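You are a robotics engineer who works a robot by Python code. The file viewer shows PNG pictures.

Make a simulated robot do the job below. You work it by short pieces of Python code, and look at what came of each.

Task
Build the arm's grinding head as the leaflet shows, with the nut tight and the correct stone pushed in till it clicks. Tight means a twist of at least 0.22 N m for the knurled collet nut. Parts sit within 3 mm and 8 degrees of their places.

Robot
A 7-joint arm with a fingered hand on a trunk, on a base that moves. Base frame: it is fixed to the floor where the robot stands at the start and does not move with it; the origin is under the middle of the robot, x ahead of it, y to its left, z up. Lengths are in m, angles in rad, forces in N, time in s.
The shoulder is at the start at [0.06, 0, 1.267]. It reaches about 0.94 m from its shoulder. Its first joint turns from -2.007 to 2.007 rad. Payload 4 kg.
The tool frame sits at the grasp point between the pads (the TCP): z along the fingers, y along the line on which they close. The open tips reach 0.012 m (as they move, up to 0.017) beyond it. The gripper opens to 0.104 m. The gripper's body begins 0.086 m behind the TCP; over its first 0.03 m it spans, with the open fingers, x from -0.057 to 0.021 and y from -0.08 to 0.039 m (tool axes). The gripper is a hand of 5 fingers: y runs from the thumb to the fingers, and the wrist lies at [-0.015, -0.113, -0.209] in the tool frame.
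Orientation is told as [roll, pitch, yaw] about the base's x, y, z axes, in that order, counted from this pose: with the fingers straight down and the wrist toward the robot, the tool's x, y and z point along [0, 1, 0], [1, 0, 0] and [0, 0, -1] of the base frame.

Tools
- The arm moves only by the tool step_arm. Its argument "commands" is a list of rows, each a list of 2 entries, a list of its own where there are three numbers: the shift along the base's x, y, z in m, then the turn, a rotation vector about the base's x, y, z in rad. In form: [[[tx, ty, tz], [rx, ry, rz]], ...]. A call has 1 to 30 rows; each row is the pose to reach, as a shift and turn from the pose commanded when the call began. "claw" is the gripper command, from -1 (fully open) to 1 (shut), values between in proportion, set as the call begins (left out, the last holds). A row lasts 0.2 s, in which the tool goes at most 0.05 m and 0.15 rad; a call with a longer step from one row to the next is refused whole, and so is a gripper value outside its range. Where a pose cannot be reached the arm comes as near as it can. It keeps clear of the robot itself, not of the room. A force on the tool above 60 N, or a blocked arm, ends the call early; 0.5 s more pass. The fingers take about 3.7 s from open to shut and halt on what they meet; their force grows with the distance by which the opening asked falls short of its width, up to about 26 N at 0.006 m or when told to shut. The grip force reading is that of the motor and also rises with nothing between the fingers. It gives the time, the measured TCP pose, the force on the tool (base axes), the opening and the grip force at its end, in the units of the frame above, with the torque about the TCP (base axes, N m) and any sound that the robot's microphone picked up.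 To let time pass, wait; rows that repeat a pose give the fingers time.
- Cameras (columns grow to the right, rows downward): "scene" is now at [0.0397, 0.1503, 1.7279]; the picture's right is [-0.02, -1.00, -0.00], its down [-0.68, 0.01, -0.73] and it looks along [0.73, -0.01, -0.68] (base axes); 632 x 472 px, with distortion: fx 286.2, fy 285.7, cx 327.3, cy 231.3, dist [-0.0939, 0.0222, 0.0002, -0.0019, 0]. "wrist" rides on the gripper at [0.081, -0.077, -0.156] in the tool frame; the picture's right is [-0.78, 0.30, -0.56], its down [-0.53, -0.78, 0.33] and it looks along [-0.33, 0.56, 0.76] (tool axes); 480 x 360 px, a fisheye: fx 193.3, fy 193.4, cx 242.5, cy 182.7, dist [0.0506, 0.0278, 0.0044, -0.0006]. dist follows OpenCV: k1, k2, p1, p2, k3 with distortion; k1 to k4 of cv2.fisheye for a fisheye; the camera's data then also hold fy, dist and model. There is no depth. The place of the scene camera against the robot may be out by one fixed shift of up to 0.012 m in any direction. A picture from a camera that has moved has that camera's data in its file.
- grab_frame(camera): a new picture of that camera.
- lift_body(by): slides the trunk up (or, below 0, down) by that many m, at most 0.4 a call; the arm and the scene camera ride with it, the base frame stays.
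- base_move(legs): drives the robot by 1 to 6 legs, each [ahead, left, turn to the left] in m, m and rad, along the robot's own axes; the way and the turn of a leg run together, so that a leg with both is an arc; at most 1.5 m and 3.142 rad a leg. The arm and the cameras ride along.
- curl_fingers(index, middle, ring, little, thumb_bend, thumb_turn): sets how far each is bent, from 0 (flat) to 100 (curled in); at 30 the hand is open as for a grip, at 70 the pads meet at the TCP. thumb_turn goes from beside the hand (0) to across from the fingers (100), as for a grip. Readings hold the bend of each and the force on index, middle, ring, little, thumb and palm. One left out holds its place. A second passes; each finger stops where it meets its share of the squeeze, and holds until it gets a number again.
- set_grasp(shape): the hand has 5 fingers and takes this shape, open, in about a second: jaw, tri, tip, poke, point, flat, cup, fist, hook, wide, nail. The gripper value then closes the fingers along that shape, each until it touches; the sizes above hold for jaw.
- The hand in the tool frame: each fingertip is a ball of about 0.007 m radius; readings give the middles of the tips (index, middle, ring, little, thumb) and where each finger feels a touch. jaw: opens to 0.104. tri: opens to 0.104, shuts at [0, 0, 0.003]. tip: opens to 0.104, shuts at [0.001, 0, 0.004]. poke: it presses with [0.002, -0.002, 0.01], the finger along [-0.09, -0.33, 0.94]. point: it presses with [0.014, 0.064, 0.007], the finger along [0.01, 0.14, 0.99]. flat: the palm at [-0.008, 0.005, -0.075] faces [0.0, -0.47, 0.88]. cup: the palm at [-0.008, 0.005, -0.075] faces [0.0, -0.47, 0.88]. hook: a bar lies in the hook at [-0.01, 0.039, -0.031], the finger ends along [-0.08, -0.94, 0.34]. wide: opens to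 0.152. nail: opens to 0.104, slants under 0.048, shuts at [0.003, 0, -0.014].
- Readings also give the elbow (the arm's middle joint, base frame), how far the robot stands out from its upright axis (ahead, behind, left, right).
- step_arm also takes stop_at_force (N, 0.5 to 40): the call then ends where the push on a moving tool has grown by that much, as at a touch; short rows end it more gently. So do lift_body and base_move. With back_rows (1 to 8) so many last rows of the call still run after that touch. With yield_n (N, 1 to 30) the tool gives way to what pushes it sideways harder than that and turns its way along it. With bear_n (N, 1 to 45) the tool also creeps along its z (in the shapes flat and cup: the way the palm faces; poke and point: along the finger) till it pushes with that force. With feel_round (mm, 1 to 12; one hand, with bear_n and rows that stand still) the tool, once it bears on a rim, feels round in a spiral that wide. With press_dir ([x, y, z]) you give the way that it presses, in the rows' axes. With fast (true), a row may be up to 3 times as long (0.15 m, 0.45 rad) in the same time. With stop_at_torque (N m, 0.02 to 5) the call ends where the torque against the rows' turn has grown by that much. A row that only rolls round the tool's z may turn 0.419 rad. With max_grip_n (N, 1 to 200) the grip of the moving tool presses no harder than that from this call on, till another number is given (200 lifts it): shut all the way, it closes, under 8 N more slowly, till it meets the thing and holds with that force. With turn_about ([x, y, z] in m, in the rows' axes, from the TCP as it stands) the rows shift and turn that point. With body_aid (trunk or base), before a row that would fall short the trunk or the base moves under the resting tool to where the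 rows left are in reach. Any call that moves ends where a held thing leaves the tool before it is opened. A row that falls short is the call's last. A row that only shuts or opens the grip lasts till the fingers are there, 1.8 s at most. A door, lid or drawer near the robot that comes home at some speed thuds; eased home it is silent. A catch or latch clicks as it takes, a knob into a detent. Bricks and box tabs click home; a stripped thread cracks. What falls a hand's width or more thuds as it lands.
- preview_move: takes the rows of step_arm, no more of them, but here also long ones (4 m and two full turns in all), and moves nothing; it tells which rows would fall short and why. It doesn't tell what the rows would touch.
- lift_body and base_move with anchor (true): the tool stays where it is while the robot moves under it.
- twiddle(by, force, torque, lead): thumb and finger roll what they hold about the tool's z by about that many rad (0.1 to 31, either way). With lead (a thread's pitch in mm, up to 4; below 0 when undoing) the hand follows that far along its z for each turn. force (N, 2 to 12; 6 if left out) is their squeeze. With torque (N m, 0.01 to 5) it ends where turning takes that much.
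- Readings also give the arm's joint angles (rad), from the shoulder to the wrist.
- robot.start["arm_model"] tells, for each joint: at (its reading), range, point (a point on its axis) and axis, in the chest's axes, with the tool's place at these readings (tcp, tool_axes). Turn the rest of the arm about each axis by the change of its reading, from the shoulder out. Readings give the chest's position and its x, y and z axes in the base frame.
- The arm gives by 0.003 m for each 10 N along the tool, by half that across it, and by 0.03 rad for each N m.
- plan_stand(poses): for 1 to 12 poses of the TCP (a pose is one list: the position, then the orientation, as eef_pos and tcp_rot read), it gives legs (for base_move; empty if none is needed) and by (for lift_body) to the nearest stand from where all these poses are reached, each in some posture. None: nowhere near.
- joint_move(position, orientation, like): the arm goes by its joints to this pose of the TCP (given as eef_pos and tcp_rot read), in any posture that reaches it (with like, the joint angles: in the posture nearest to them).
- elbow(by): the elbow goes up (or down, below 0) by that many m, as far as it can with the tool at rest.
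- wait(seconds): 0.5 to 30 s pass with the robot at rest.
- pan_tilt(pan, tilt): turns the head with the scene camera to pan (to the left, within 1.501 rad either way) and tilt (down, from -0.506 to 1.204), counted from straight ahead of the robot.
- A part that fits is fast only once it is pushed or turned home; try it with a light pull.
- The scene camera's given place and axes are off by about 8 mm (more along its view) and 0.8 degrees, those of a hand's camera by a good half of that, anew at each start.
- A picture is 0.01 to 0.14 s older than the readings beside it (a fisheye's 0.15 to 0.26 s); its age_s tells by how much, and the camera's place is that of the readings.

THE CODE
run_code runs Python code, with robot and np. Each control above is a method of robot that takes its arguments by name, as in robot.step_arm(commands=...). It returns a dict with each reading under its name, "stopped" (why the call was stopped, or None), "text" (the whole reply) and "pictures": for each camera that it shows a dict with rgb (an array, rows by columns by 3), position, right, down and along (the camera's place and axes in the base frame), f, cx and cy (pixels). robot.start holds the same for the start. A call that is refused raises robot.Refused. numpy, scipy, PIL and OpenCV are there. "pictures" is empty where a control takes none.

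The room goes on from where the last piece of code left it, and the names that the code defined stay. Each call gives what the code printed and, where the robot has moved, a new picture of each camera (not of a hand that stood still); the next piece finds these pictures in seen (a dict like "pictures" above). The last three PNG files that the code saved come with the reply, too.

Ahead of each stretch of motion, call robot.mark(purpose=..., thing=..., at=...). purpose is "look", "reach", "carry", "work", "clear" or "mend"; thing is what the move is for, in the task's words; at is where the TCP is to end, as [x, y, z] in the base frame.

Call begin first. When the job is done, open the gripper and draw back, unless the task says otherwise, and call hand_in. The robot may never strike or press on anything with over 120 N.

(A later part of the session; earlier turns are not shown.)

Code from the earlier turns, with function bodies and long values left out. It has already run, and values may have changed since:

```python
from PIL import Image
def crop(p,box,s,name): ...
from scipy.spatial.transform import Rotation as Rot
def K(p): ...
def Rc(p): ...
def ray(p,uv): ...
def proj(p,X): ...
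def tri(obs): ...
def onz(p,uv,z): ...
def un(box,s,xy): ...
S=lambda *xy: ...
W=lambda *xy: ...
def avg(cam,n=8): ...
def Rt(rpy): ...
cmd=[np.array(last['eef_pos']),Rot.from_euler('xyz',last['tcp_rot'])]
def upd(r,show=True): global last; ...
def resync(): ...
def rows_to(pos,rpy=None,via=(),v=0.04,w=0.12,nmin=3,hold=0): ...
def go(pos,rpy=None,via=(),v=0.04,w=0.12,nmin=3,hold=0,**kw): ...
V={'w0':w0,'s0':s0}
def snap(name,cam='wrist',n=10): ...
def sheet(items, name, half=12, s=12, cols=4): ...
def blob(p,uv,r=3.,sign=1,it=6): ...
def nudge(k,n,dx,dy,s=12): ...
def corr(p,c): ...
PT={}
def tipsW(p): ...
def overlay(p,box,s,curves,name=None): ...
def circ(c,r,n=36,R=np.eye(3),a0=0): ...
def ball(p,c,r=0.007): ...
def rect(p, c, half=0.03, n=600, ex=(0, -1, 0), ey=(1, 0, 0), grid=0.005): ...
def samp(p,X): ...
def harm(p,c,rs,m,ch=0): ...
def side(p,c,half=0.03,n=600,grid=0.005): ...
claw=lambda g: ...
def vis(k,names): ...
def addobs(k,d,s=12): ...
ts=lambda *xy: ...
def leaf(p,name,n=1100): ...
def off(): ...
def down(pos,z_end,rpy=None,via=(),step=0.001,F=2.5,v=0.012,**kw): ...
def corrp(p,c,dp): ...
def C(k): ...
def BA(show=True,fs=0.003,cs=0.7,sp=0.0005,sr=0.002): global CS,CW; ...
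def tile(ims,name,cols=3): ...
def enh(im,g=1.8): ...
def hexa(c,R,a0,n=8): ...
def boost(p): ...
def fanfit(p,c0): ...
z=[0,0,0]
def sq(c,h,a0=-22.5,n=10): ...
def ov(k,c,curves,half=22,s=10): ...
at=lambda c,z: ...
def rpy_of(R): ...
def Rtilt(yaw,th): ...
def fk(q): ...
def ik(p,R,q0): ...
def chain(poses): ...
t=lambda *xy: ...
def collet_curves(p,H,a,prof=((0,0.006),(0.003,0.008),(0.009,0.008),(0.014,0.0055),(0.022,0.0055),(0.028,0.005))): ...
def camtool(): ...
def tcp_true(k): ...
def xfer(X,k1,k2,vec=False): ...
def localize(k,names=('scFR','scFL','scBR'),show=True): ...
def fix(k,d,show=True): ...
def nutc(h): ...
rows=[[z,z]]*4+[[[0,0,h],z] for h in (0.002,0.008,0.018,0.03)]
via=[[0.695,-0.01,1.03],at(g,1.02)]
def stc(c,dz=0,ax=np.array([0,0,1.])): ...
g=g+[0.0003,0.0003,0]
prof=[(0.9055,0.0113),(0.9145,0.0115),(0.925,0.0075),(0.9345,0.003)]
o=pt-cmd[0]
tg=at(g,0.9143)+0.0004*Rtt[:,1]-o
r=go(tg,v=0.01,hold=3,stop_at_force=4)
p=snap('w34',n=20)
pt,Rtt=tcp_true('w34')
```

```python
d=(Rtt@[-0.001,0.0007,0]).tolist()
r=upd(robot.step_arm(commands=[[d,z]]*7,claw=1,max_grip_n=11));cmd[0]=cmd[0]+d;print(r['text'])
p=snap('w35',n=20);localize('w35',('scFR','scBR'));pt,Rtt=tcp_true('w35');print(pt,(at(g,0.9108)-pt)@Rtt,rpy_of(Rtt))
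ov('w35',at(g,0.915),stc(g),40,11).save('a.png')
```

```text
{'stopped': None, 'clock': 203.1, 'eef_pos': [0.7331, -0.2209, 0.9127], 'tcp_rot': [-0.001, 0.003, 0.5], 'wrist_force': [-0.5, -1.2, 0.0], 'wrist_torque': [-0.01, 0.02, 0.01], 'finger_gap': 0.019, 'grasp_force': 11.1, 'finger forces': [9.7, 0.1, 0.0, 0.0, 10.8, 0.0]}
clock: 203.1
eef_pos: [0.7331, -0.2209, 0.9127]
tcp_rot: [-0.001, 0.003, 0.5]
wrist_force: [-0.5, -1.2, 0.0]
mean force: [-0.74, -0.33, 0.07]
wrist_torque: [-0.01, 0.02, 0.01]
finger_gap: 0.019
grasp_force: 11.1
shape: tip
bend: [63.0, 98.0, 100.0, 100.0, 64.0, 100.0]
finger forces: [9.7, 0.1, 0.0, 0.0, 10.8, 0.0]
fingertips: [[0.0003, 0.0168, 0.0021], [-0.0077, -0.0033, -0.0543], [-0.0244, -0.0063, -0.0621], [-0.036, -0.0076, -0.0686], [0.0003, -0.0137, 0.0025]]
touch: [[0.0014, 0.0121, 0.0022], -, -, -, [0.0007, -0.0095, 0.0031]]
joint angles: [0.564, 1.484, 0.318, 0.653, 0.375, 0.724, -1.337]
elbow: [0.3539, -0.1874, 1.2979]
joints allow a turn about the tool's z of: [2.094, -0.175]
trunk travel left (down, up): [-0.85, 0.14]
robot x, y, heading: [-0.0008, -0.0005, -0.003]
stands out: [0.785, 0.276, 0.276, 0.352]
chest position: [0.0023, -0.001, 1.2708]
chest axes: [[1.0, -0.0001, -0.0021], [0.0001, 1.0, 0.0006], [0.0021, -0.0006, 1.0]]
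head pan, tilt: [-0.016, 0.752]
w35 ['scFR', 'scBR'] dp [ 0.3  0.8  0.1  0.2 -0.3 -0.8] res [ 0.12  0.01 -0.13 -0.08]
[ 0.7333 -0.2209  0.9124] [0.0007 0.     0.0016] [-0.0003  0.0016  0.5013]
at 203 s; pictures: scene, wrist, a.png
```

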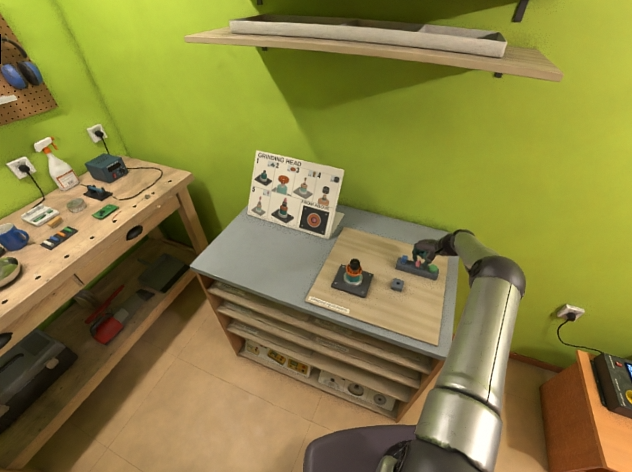

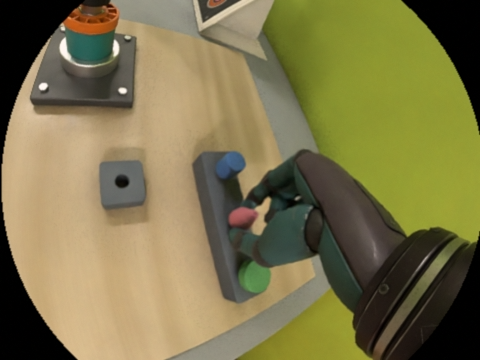

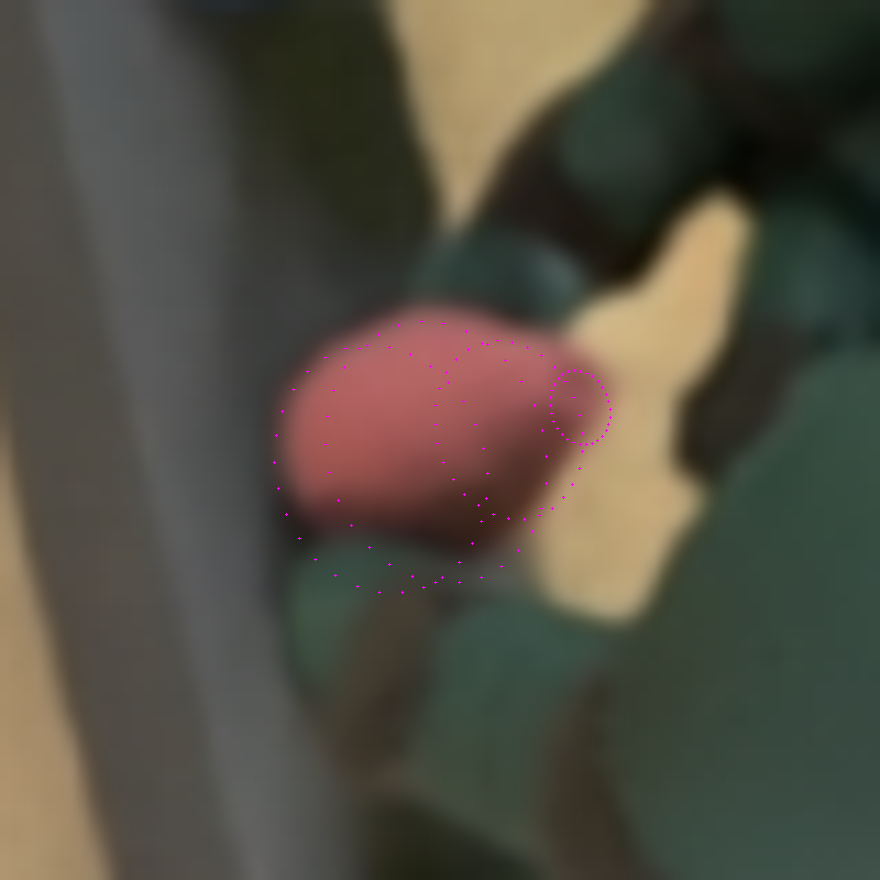

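```python
robot.mark(purpose='carry',thing='pink cone stone',at=[0.6854,0.0315,1.0])
e=-0.0006*Rtt[:,1]
rows=[[(e+[0,0,h]).tolist(),z] for h in (0.001,0.004,0.009,0.016,0.024,0.032,0.04,0.047,0.051,0.052,0.052)]
r=upd(robot.step_arm(commands=rows));cmd[0]=cmd[0]+rows[-1][0];print(r['text'])
p=snap('w36',n=20);localize('w36',('scFR','scBR'))
tile([enh(overlay(V[k],(200,185,270,255),9,[]),1.6) for k in ('w35','w36')],'a.png')
crop(snap('s36','scene',3),(400,230,450,280),16,'b.png')
```

```text
{'stopped': None, 'clock': 205.5, 'eef_pos': [0.7337, -0.2196, 0.9653], 'tcp_rot': [-0.001, 0.002, 0.5], 'wrist_force': [-0.5, -0.7, 0.8], 'wrist_torque': [-0.02, -0.02, -0.02], 'finger_gap': 0.0183, 'grasp_force': 11.2, 'finger forces': [10.0, 0.1, 0.0, 0.0, 9.7, 0.0]}
clock: 205.5
eef_pos: [0.7337, -0.2196, 0.9653]
tcp_rot: [-0.001, 0.002, 0.5]
wrist_force: [-0.5, -0.7, 0.8]
wrist_torque: [-0.02, -0.02, -0.02]
finger_gap: 0.0183
grasp_force: 11.2
shape: tip
bend: [62.0, 100.0, 100.0, 100.0, 64.0, 100.0]
finger forces: [10.0, 0.1, 0.0, 0.0, 9.7, 0.0]
fingertips: [[0.0008, 0.0164, 0.0041], [-0.0079, -0.0027, -0.0576], [-0.0252, -0.004, -0.0658], [-0.0373, -0.0047, -0.07], [0.0003, -0.0137, 0.0025]]
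touch: [[0.0006, 0.0128, 0.0047], -, -, -, [0.0009, -0.0087, 0.003]]
joint angles: [0.572, 1.361, 0.311, 0.738, 0.37, 0.747, -1.293]
elbow: [0.3467, -0.1855, 1.3422]
joints allow a turn about the tool's z of: [2.269, -0.349]
trunk travel left (down, up): [-0.85, 0.14]
robot x, y, heading: [-0.0008, -0.0005, -0.003]
stands out: [0.785, 0.276, 0.276, 0.351]
chest position: [0.0025, -0.0008, 1.2708]
chest axes: [[1.0, 0.0, -0.0022], [0.0, 1.0, 0.0005], [0.0022, -0.0005, 1.0]]
head pan, tilt: [-0.016, 0.752]
w36 ['scFR', 'scBR'] dp [ 1.1  0.2  0.2  0.2 -1.1 -1.2] res [ 0.08  0.09  0.02 -0.17]
at 206 s; pictures: scene, wrist, a.png, b.png
```

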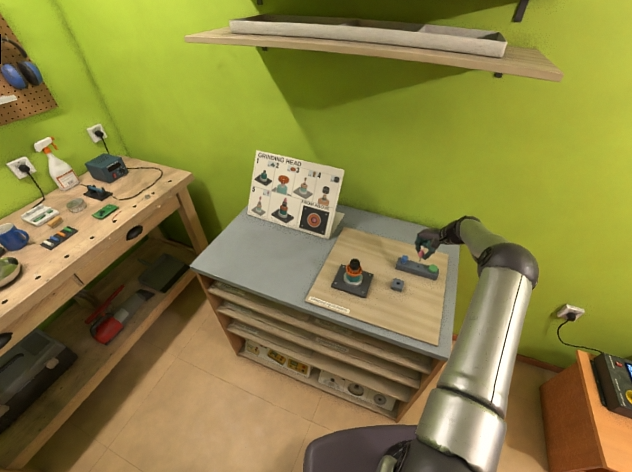

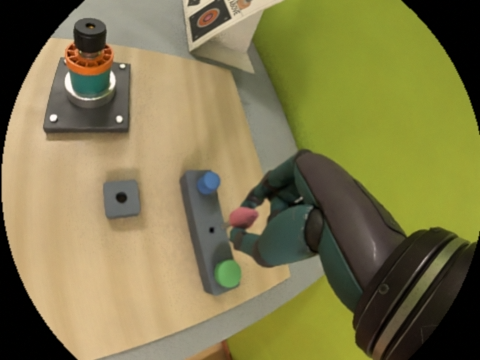

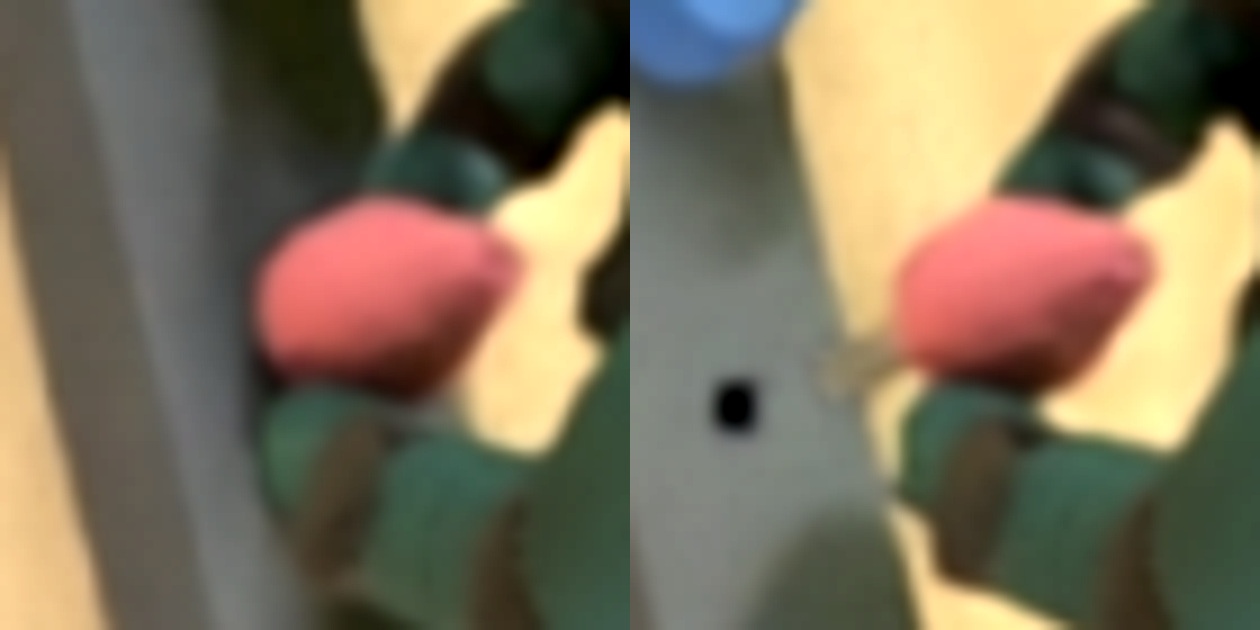

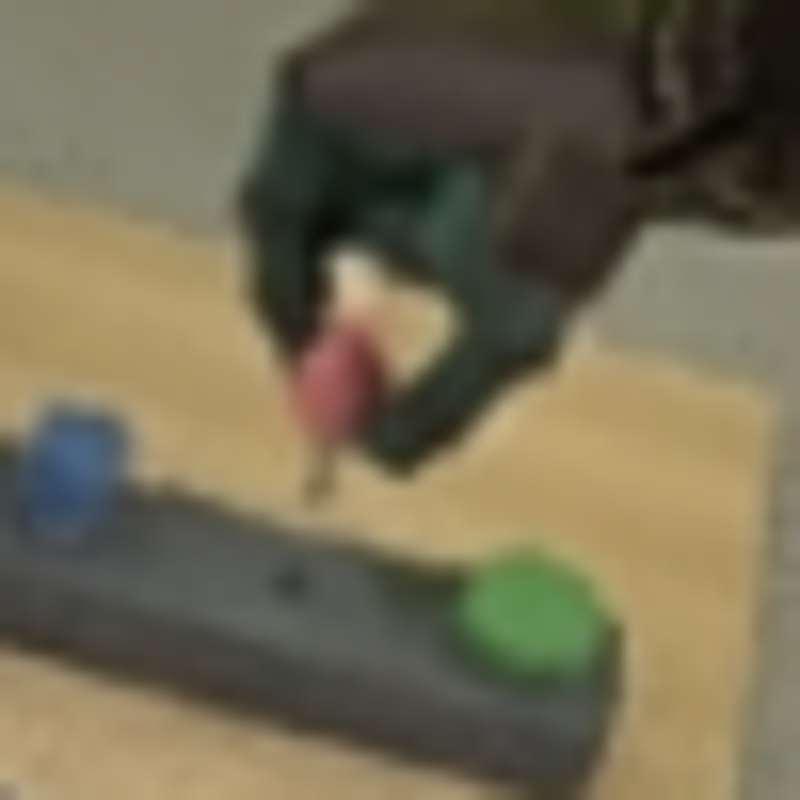

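```python
pt35,R35=tcp_true('w35');pt36,R36=tcp_true('w36')
uvE=un((200,185),9,(846-630,372));uvA=un((200,185),9,(1127-630,263))
o_,d_=ray(C('w36'),uvE);oT=(o_-pt36)@R36;dT=d_@R36
for zt in (0.028,0.031,0.034,0.037,0.04): print('end',oT+dT*(zt-oT[2])/dT[2])
o_,d_=ray(C('w36'),uvA);dT=d_@R36
for zt in (-0.021,-0.022,-0.023): print('apex',oT+dT*(zt-oT[2])/dT[2])
uvH=blob(V['w36'],un((200,185),9,(736-630,406)),5,-1)
for zz in (0.892,0.895,0.898): print('hole',onz(C('w36'),uvH,zz))
def stone(k,c,ax,L=0.034):
    p,R=tcp_true(k);c=p+R@c;ax=R@np.array(ax,float);ax/=np.linalg.norm(ax);n=np.cross(ax,[1,0,0]);n/=np.linalg.norm(n);B=np.c_[n,np.cross(ax,n),ax]
    return [circ(c-ax*(h-0.9108),r_,30,B) for h,r_ in prof]+[circ(c+ax*L,0.0028,14,B),circ(c+ax*(L-0.01),0.0028,14,B)]
tile([enh(overlay(C('w36'),(210,195,265,245),12,cs),1.5) for cs in ([],stone('w36',[0.0002,0.0015,0.0016],[0,-0.04,1]))],'a.png')
overlay(C('s36'),(408,243,432,270),26,stone('w36',[0.0002,0.0015,0.0016],[0,-0.04,1])+[[at(g,0.895)]],'b.png')
```

```text
end [ 0.0038 -0.0035  0.028 ]
end [ 0.0025 -0.0024  0.031 ]
end [ 0.0012 -0.0012  0.034 ]
end [-0.0001 -0.0001  0.037 ]
end [-0.0013  0.001   0.04  ]
apex [ 0.0011  0.0019 -0.021 ]
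apex [ 0.0017  0.0013 -0.022 ]
apex [ 0.0023  0.0008 -0.023 ]
hole [ 0.735  -0.2214  0.892 ]
hole [ 0.7336 -0.221   0.895 ]
hole [ 0.7323 -0.2205  0.898 ]
at 206 s; pictures: a.png, b.png
```

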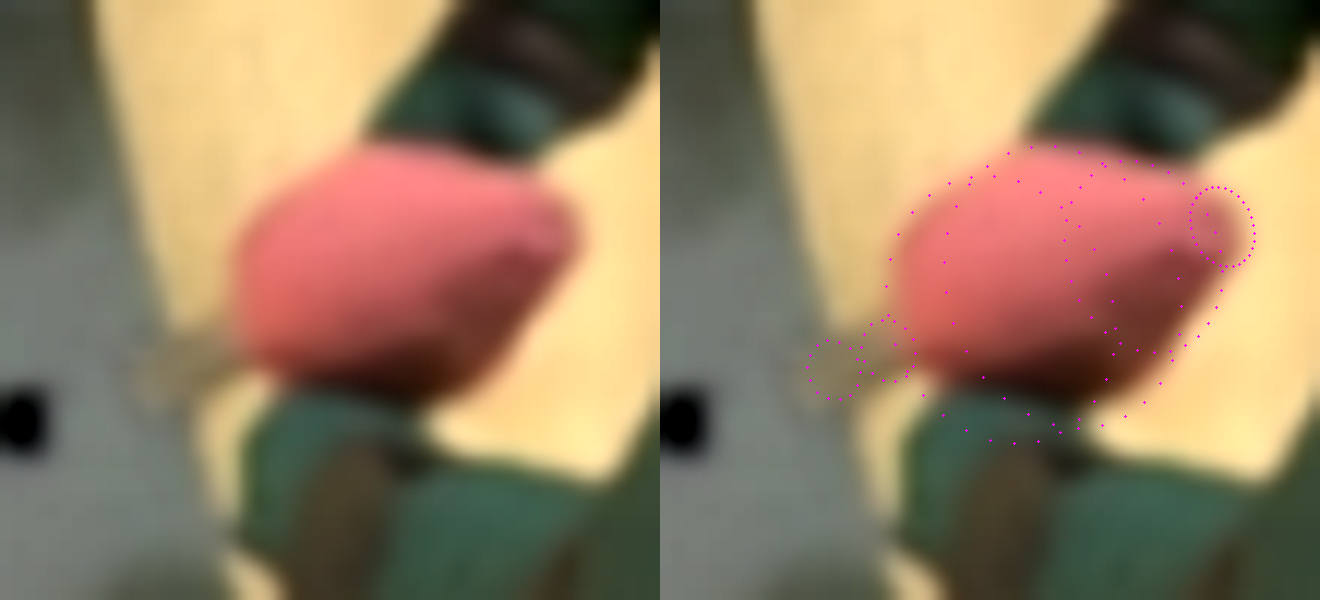

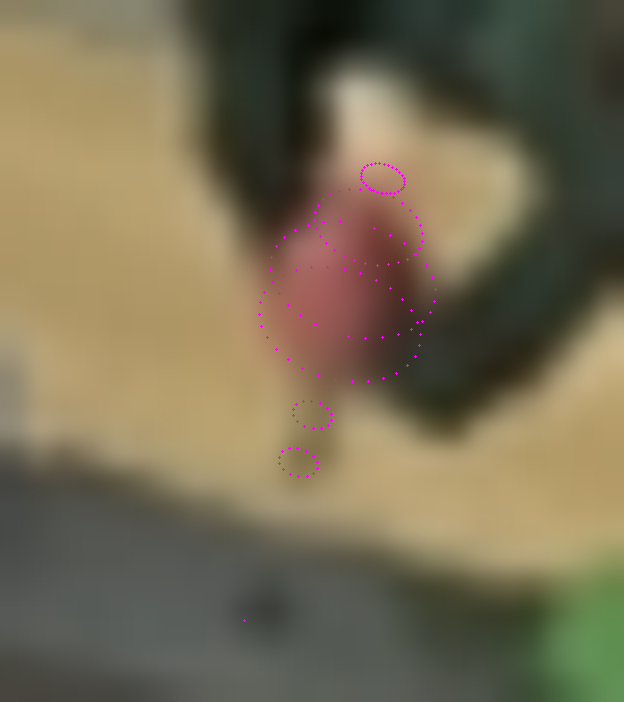

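```python
Et=np.array([0.0003,-0.0004,0.036]);axT=np.array([-0.01,-0.042,1]);axT/=np.linalg.norm(axT)
Rb=Rt([0,0,0.85]);Rs=Rot.from_rotvec(np.cross(Rb@axT,[0,0,-1])).as_matrix()@Rb
NT=PT['sp']+[0,0,0.0148]
tg=NT+[0,0,0.008]-Rs@Et
r=go(tg,rpy_of(Rs),via=[[0.728,-0.2,1.04],[0.688,0.01,1.065]],v=0.032,hold=3);print(r['text'])
p=snap('w37',n=25);localize('w37');pt,Rtt=tcp_true('w37');print(pt,cmd[0],pt+Rtt@Et-NT,Rtt@axT)
cS=Et-axT*0.034
tile([enh(overlay(C('w37'),(195,195,265,255),9,cs),1.6) for cs in ([],stone('w37',cS,axT)+nutc(0.0148))],'a.png')
sheet(vis('w37',['bFL','scBR','scFR','scFL']),'c.png',cols=4)
```

```text
{'stopped': None, 'clock': 209.7, 'eef_pos': [0.687, 0.029, 1.026], 'tcp_rot': [0.012, -0.038, 0.851], 'wrist_force': [-0.4, 0.4, 0.0], 'wrist_torque': [0.02, 0.01, 0.01], 'finger_gap': 0.0183, 'grasp_force': 11.0, 'finger forces': [9.6, 0.0, 0.0, 0.0, 9.4, 0.0]}
clock: 209.7
eef_pos: [0.687, 0.029, 1.026]
tcp_rot: [0.012, -0.038, 0.851]
wrist_force: [-0.4, 0.4, 0.0]
mean force: [0.01, 0.24, -0.24]
wrist_torque: [0.02, 0.01, 0.01]
finger_gap: 0.0183
grasp_force: 11.0
shape: tip
bend: [63.0, 100.0, 100.0, 100.0, 65.0, 100.0]
finger forces: [9.6, 0.0, 0.0, 0.0, 9.4, 0.0]
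fingertips: [[0.0013, 0.0156, 0.0032], [-0.0079, -0.0027, -0.0576], [-0.0252, -0.004, -0.0658], [-0.0373, -0.0047, -0.07], [-0.0002, -0.0153, 0.0031]]
touch: [[0.0025, 0.0116, 0.0027], -, -, -, [0.0009, -0.0091, 0.0029]]
joint angles: [0.401, 1.052, 0.459, 1.274, 0.393, 0.557, -1.382]
elbow: [0.3428, -0.1175, 1.4424]
joints allow a turn about the tool's z of: [3.142, -1.222]
trunk travel left (down, up): [-0.85, 0.14]
robot x, y, heading: [-0.0008, -0.0005, -0.003]
stands out: [0.747, 0.276, 0.276, 0.276]
chest position: [0.0017, 0.0004, 1.2688]
chest axes: [[1.0, 0.0, -0.0021], [0.0, 1.0, -0.0002], [0.0021, 0.0002, 1.0]]
head pan, tilt: [-0.016, 0.752]
w37 ['scFR', 'scFL', 'scBR'] dp [ 0.2  0.9 -0.2  1.1 -0.1  0.3] res [ 0.19 -0.04 -0.09 -0.06 -0.12 -0.01]
[0.6866 0.0286 1.0258] [0.6851 0.0302 1.0264] [ 0.0014 -0.0016  0.0074] [-0.0033 -0.0005 -1.    ]
at 210 s; pictures: scene, wrist, a.png, c.png
```

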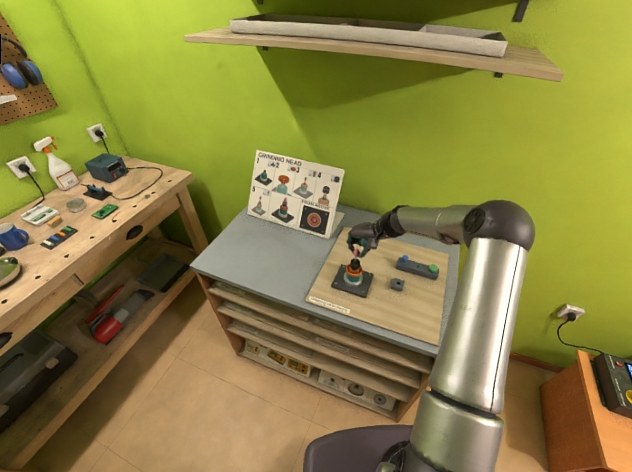

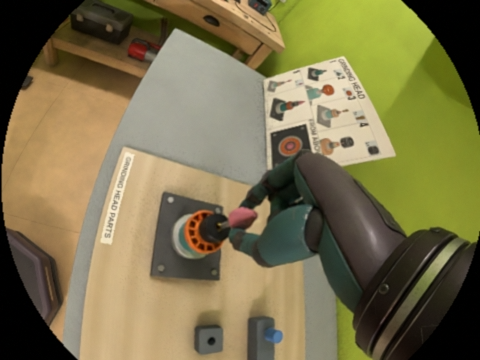

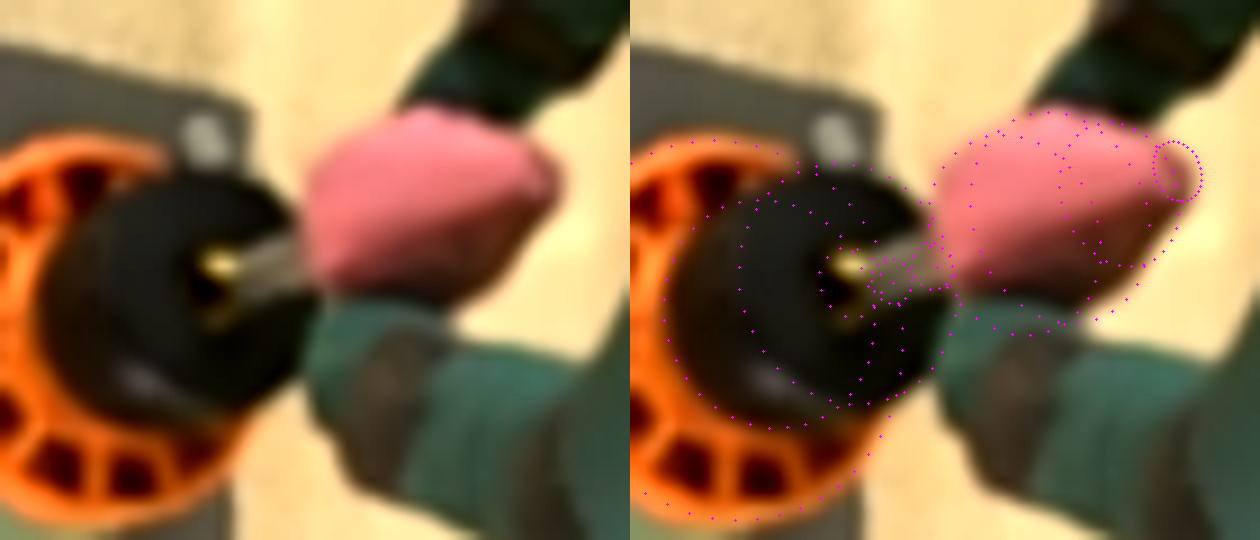

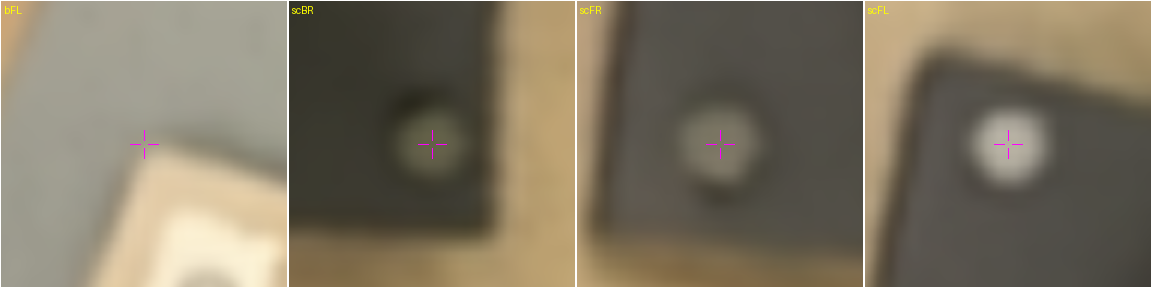

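```python
E=pt+Rtt@Et
def gam(im,gm=0.5): return Image.fromarray((255*(np.array(im)/255.)**gm).astype(np.uint8))
localize('w32')
tile([gam(rect(C('w37'),NT,0.02,620)),gam(rect(C('w37'),E,0.02,620)),gam(rect(C('w32'),NT,0.02,620)),gam(rect(C('w36'),NT,0.02,620))],'a.png',2)
overlay(C(snap('s37','scene',3) and 's37'),(342,240,372,276),24,stone('w37',cS,axT)+nutc(0.0148),'b.png')
```

```text
w32 ['scFR', 'scFL', 'scBR'] dp [ 0.3  0.  -2.  -0.7 -0.4  1. ] res [ 0.16 -0.18 -0.22  0.55 -0.03 -0.31]
at 210 s; pictures: a.png, b.png
```

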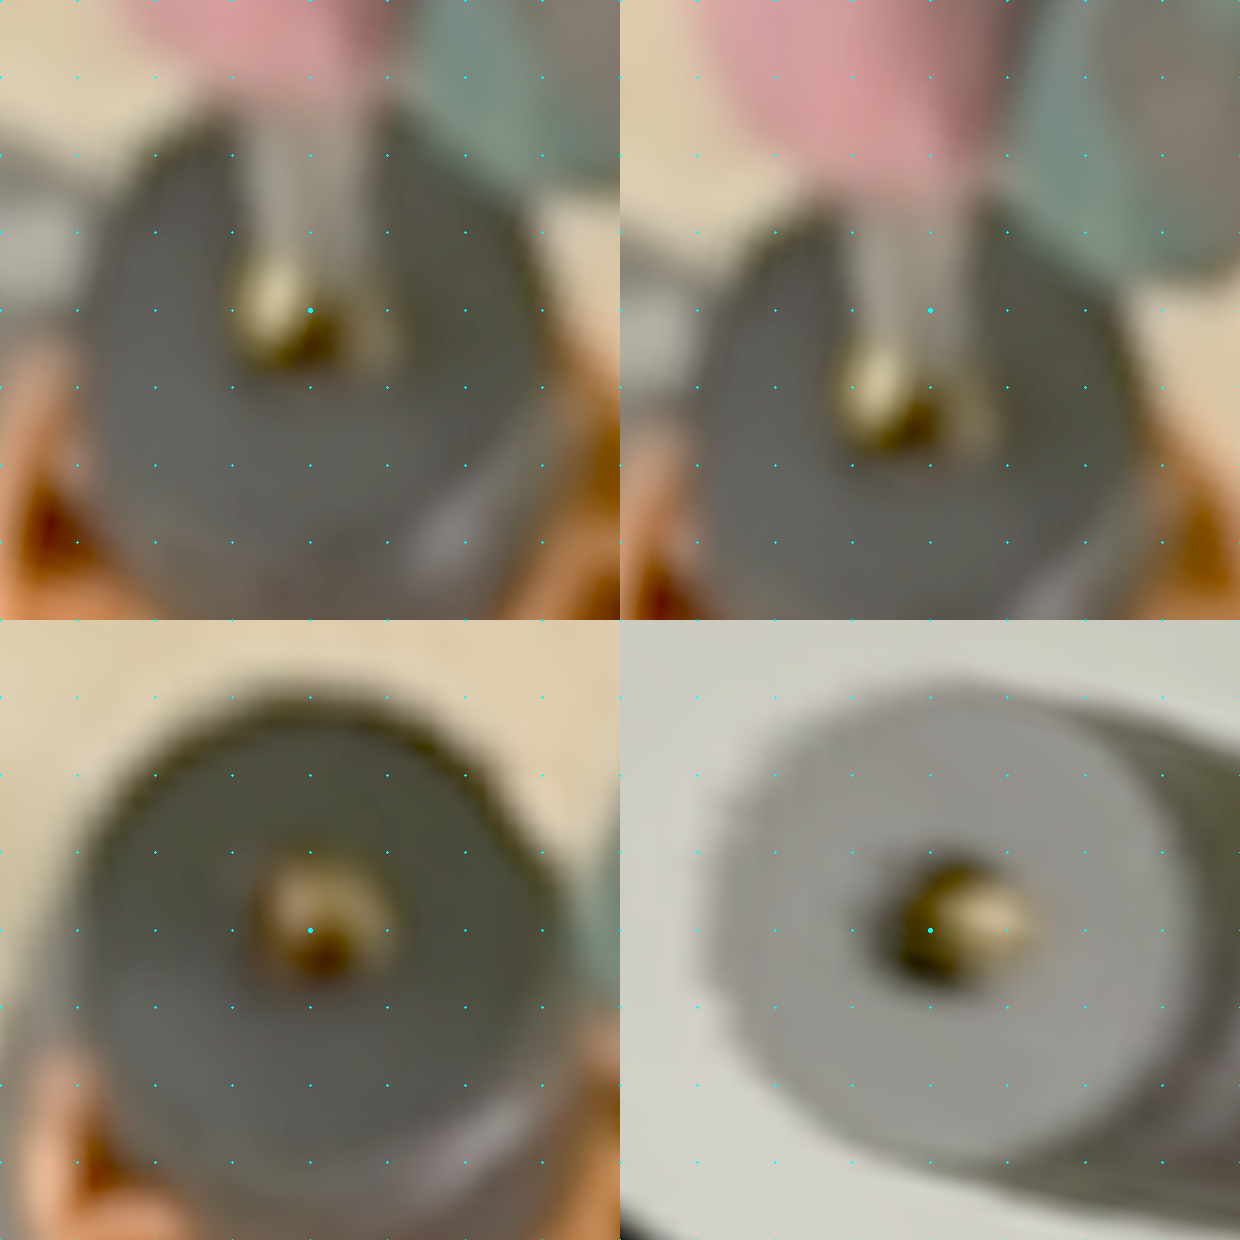

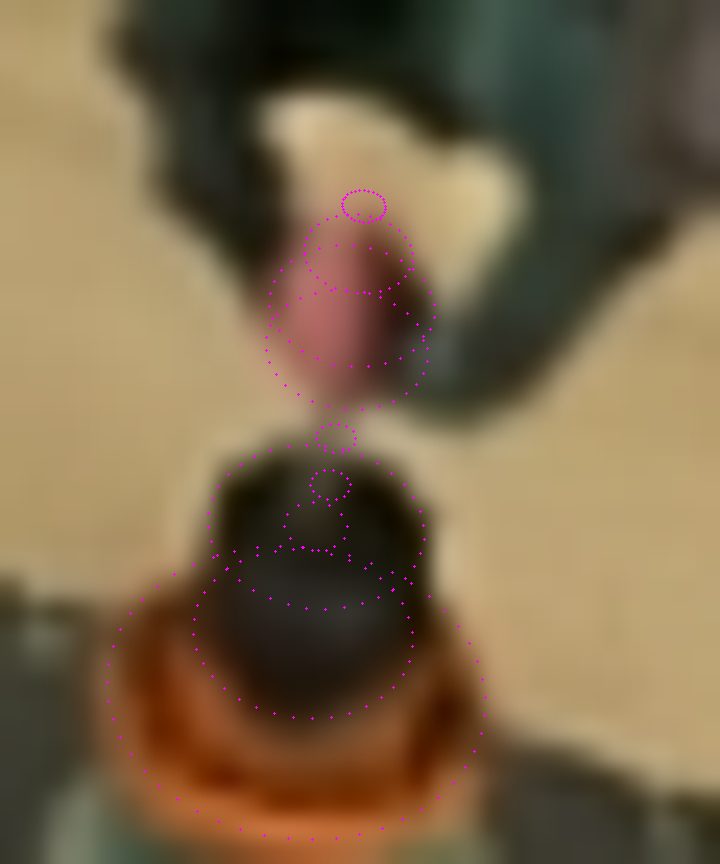

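```python
tg=cmd[0]+[-0.0012,0.0002,-0.003]
r=down(tg,tg[2]-0.032,step=0.0012,F=2.5);print(r['text'])
p=snap('w38',n=25);localize('w38');pt,Rtt=tcp_true('w38');print(pt,cmd[0],pt+Rtt@Et-NT,Rtt@axT)
tile([enh(overlay(C('w38'),(195,195,265,255),9,cs),1.6) for cs in ([],stone('w38',cS,axT)+nutc(0.0148))],'a.png')
```

```text
{'stopped': "stopped in row 12: the force on the tool changed by as much as was asked; the commanded pose now lies on the row's line, as far along as the tool got", 'clock': 212.6, 'eef_pos': [0.6855, 0.0277, 1.0168], 'tcp_rot': [0.012, -0.04, 0.851], 'wrist_force': [0.5, 0.3, -0.7], 'wrist_torque': [0.03, -0.01, 0.01], 'finger_gap': 0.0189, 'grasp_force': 11.1, 'finger forces': [10.6, 0.1, 0.0, 0.0, 9.9, 0.1]}
clock: 212.6
eef_pos: [0.6855, 0.0277, 1.0168]
tcp_rot: [0.012, -0.04, 0.851]
wrist_force: [0.5, 0.3, -0.7]
wrist_torque: [0.03, -0.01, 0.01]
finger_gap: 0.0189
grasp_force: 11.1
shape: tip
bend: [63.0, 100.0, 100.0, 100.0, 65.0, 100.0]
finger forces: [10.6, 0.1, 0.0, 0.0, 9.9, 0.1]
fingertips: [[0.0013, 0.0156, 0.0032], [-0.0079, -0.0027, -0.0576], [-0.0252, -0.004, -0.0658], [-0.0373, -0.0047, -0.07], [0.0015, -0.0149, 0.0033]]
touch: [[0.0024, 0.0127, 0.0037], -, -, -, [0.0024, -0.0089, 0.0023]]
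joint angles: [0.407, 1.073, 0.466, 1.276, 0.391, 0.539, -1.396]
elbow: [0.3431, -0.1202, 1.436]
joints allow a turn about the tool's z of: [3.142, -1.222]
trunk travel left (down, up): [-0.849, 0.141]
robot x, y, heading: [-0.0008, -0.0005, -0.003]
stands out: [0.746, 0.276, 0.276, 0.276]
chest position: [0.0018, 0.0004, 1.2688]
chest axes: [[1.0, 0.0, -0.0022], [0.0, 1.0, -0.0002], [0.0022, 0.0002, 1.0]]
head pan, tilt: [-0.016, 0.752]
stopped in row 12: the force on the tool changed by as much as was asked; the commanded pose now lies on the row's line, as far along as the tool got
w38 ['scFR', 'scFL', 'scBR'] dp [ 0.5  1.  -0.2  1.4 -0.3  0.9] res [ 0.19  0.12 -0.02 -0.07 -0.19 -0.2 ]
[0.6851 0.0279 1.0157] [0.6855 0.0277 1.0168] [-0.0001 -0.0023 -0.0027] [-0.001   0.0001 -1.    ]
at 213 s; pictures: scene, wrist, a.png
```

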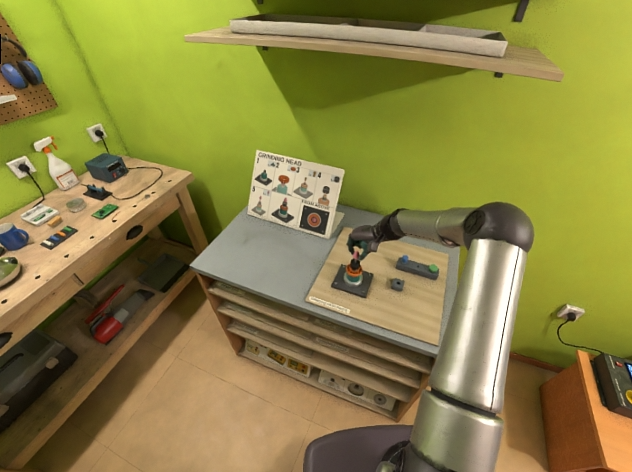

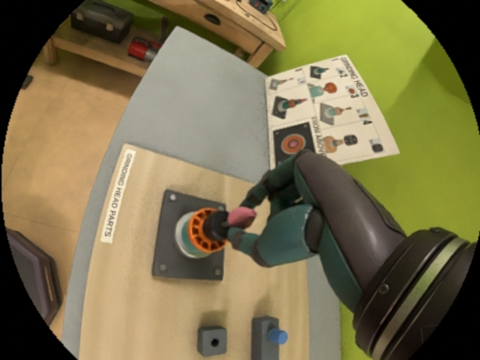

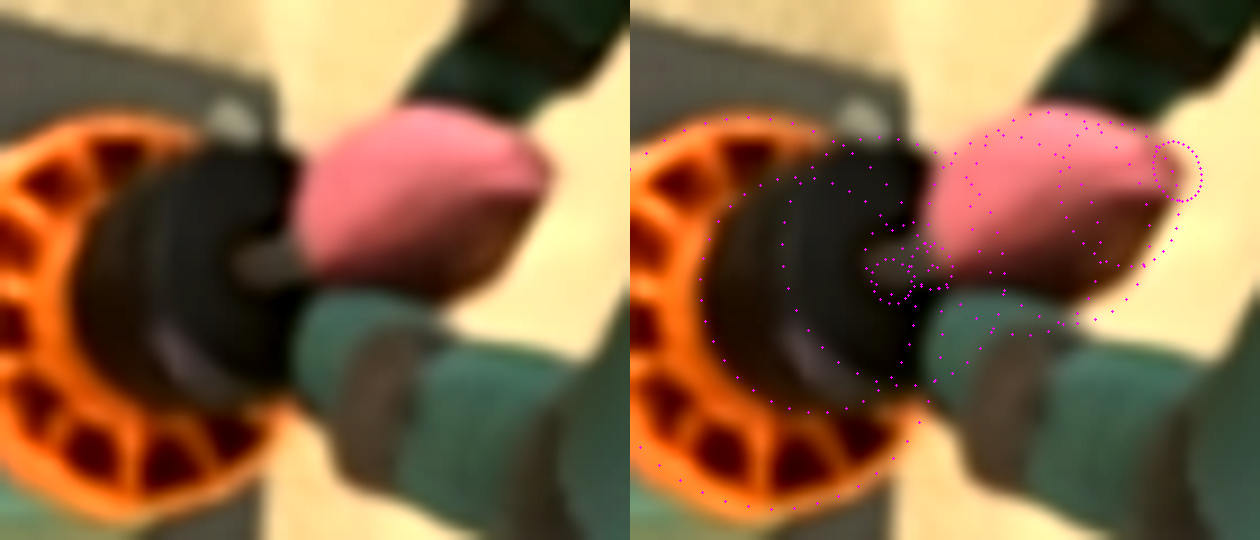

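```python
Z=pt+Rtt@[0,0,-0.0213]
tile([gam(rect(C('w38'),NT,0.02,620)),gam(rect(C('w38'),NT-[0,0,0.003],0.02,620)),rect(C('w38'),at(NT,pt[2]-0.002),0.02,620),rect(C('w38'),at(NT,Z[2]),0.02,620)],'a.png',2)
print(C('w38')['position']-NT)
```

```text
[-0.1111 -0.0108  0.1837]
at 213 s; pictures: a.png
```

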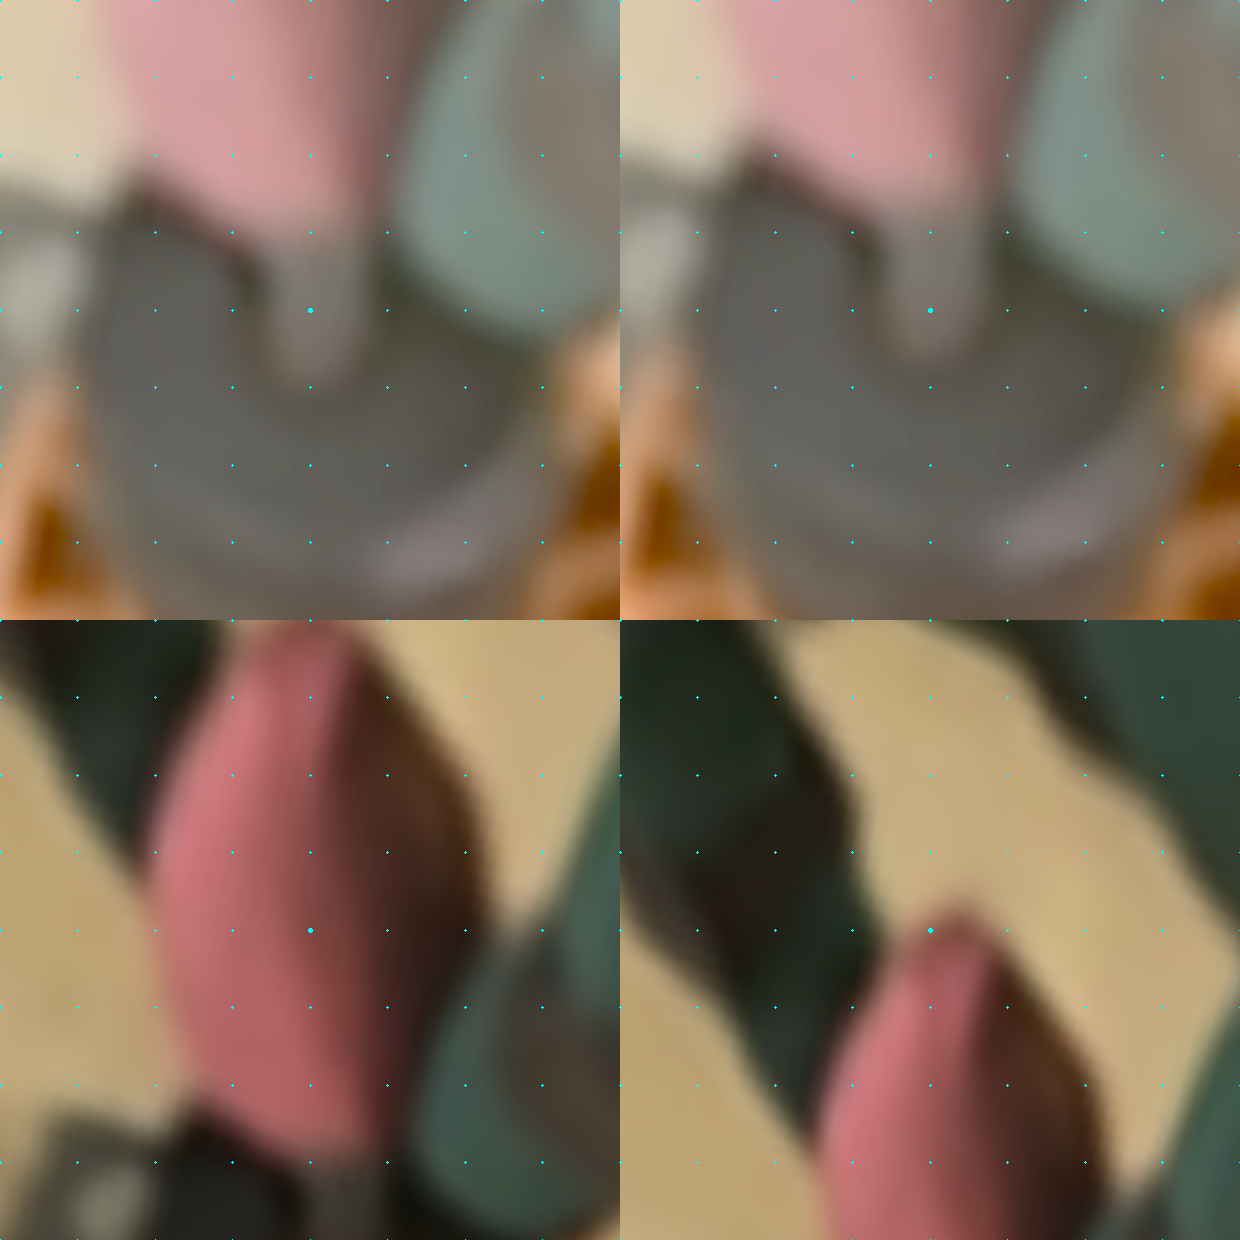

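```python
robot.mark(purpose='work',thing='pink cone stone',at=[0.6855,0.029,0.995])
tg=cmd[0]+[0.0003,0.0013,-0.0005]
r=down(tg,tg[2]-0.024,step=0.0009,F=5,max_grip_n=16);print(r['text'])
p=snap('w39',n=25);localize('w39');pt,Rtt=tcp_true('w39');print(pt,cmd[0],pt+Rtt@Et-NT,Rtt@axT)
tile([enh(overlay(C('w39'),(195,195,265,255),9,cs),1.6) for cs in ([],stone('w39',cS,axT)+nutc(0.0148))],'a.png')
```

```text
{'stopped': "stopped in row 27: the force on the tool changed by as much as was asked; the commanded pose now lies on the row's line, as far along as the tool got", 'clock': 218.5, 'eef_pos': [0.6856, 0.0292, 0.9996], 'tcp_rot': [0.011, -0.04, 0.851], 'wrist_force': [3.2, 0.0, 0.9], 'wrist_torque': [0.0, -0.02, -0.02], 'finger_gap': 0.018, 'grasp_force': 16.1, 'finger forces': [15.5, 0.1, 0.0, 0.0, 13.0, 0.0]}
clock: 218.5
eef_pos: [0.6856, 0.0292, 0.9996]
tcp_rot: [0.011, -0.04, 0.851]
wrist_force: [3.2, 0.0, 0.9]
wrist_torque: [0.0, -0.02, -0.02]
finger_gap: 0.018
grasp_force: 16.1
shape: tip
bend: [62.0, 100.0, 100.0, 100.0, 65.0, 100.0]
finger forces: [15.5, 0.1, 0.0, 0.0, 13.0, 0.0]
fingertips: [[0.0009, 0.0177, 0.0044], [-0.0079, -0.0027, -0.0576], [-0.0252, -0.004, -0.0658], [-0.0373, -0.0047, -0.07], [0.0011, -0.0138, 0.0027]]
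touch: [[0.0028, 0.0131, 0.0037], -, -, -, [0.0022, -0.0095, 0.0029]]
joint angles: [0.41, 1.107, 0.475, 1.271, 0.387, 0.515, -1.414]
elbow: [0.3468, -0.1251, 1.4272]
joints allow a turn about the tool's z of: [3.142, -1.222]
trunk travel left (down, up): [-0.849, 0.141]
robot x, y, heading: [-0.0008, -0.0005, -0.003]
stands out: [0.746, 0.276, 0.276, 0.276]
chest position: [0.0031, -0.0001, 1.2682]
chest axes: [[1.0, 0.0, -0.0026], [0.0, 1.0, -0.0002], [0.0026, 0.0002, 1.0]]
head pan, tilt: [-0.016, 0.752]
stopped in row 27: the force on the tool changed by as much as was asked; the commanded pose now lies on the row's line, as far along as the tool got
w39 ['scFR', 'scFL', 'scBR'] dp [-0.1  0.5 -0.1 -0.1  0.1  3.1] res [ 0.16  0.16 -0.27  0.01  0.05 -0.26]
[0.6855 0.0288 0.9995] [0.6856 0.0292 0.9996] [ 0.0002 -0.0015 -0.0189] [-0.002  -0.0022 -1.    ]
at 219 s; pictures: scene, wrist, a.png
```

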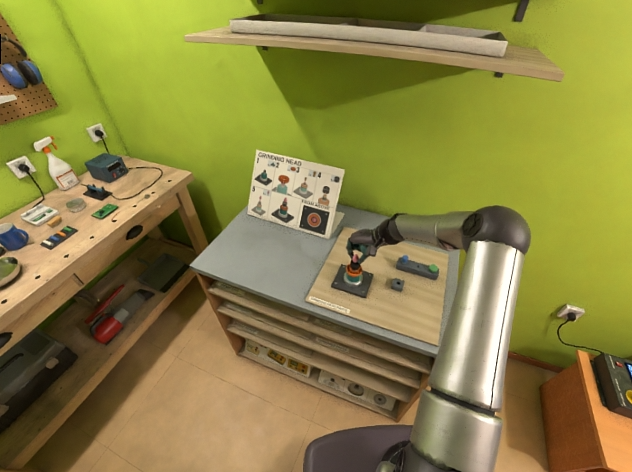

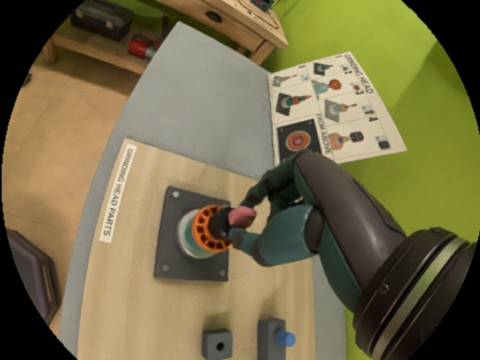

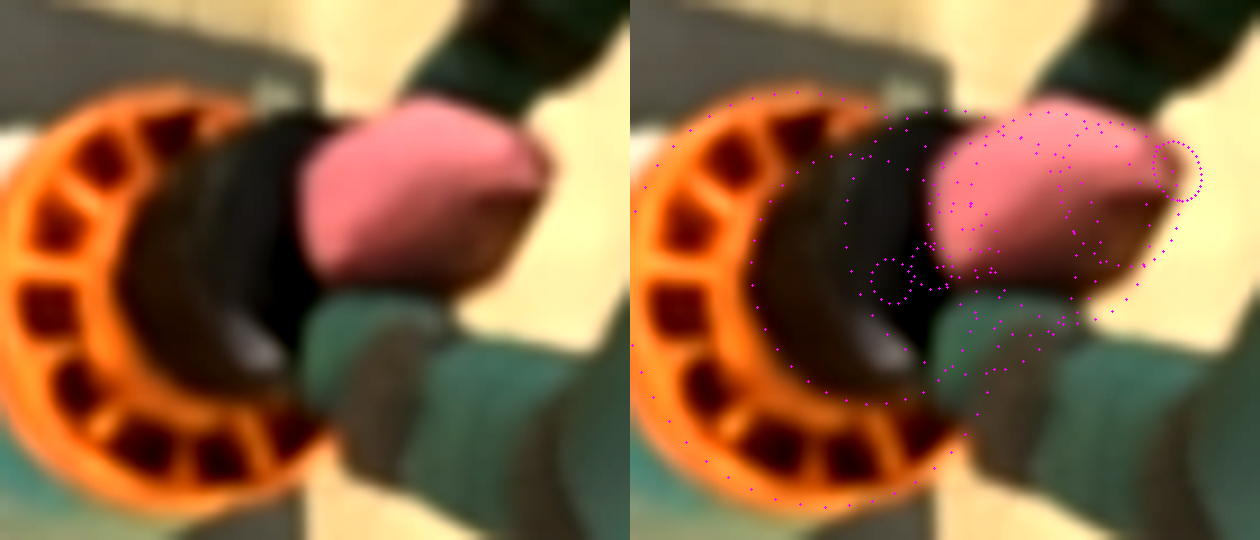

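```python
d=[0.0,0.0016,0]
r=upd(robot.step_arm(commands=[[d,z]]*8,bear_n=12,press_dir=[0,0,-1],max_grip_n=22));resync();print(r['text'])
p=snap('w40',n=25);localize('w40');pt,Rtt=tcp_true('w40');print(pt,cmd[0],pt+Rtt@Et-NT,Rtt@axT)
tile([enh(overlay(C('w40'),(195,195,265,255),9,cs),1.6) for cs in ([],stone('w40',cS,axT)+nutc(0.0148))],'a.png')
```

```text
{'stopped': None, 'clock': 220.3, 'eef_pos': [0.6851, 0.0291, 0.9957], 'tcp_rot': [0.007, -0.042, 0.85], 'wrist_force': [1.0, -2.3, 12.0], 'wrist_torque': [0.03, 0.03, -0.02], 'finger_gap': 0.018, 'grasp_force': 22.1, 'finger forces': [21.4, 0.0, 0.1, 0.0, 22.1, 0.0]}
clock: 220.3
eef_pos: [0.6851, 0.0291, 0.9957]
tcp_rot: [0.007, -0.042, 0.85]
wrist_force: [1.0, -2.3, 12.0]
mean force: [2.54, -2.03, 9.3]
wrist_torque: [0.03, 0.03, -0.02]
finger_gap: 0.018
grasp_force: 22.1
shape: tip
bend: [63.0, 100.0, 100.0, 100.0, 65.0, 100.0]
finger forces: [21.4, 0.0, 0.1, 0.0, 22.1, 0.0]
fingertips: [[0.0004, 0.0172, 0.0032], [-0.0079, -0.0027, -0.0576], [-0.0252, -0.004, -0.0658], [-0.0373, -0.0047, -0.07], [0.001, -0.013, 0.0028]]
touch: [[0.0016, 0.0126, 0.0025], -, -, -, [0.0013, -0.0091, 0.0027]]
joint angles: [0.408, 1.119, 0.476, 1.267, 0.386, 0.503, -1.417]
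elbow: [0.3486, -0.1261, 1.4227]
joints allow a turn about the tool's z of: [3.142, -1.222]
trunk travel left (down, up): [-0.849, 0.141]
robot x, y, heading: [-0.0008, -0.0005, -0.003]
stands out: [0.745, 0.276, 0.276, 0.276]
chest position: [0.0006, -0.0001, 1.2686]
chest axes: [[1.0, -0.0001, -0.0013], [0.0001, 1.0, 0.0002], [0.0013, -0.0002, 1.0]]
head pan, tilt: [-0.016, 0.752]
heard: snap
w40 ['scFR', 'scFL', 'scBR'] dp [ 0.7  0.5 -0.2  0.9 -0.2  1.7] res [ 0.2   0.26  0.   -0.08 -0.2  -0.29]
[0.6852 0.0292 0.9951] [0.6851 0.0291 0.9957] [ 0.0002 -0.0011 -0.0233] [ 0.0041 -0.003  -1.    ]
at 220 s; pictures: scene, wrist, a.png
```

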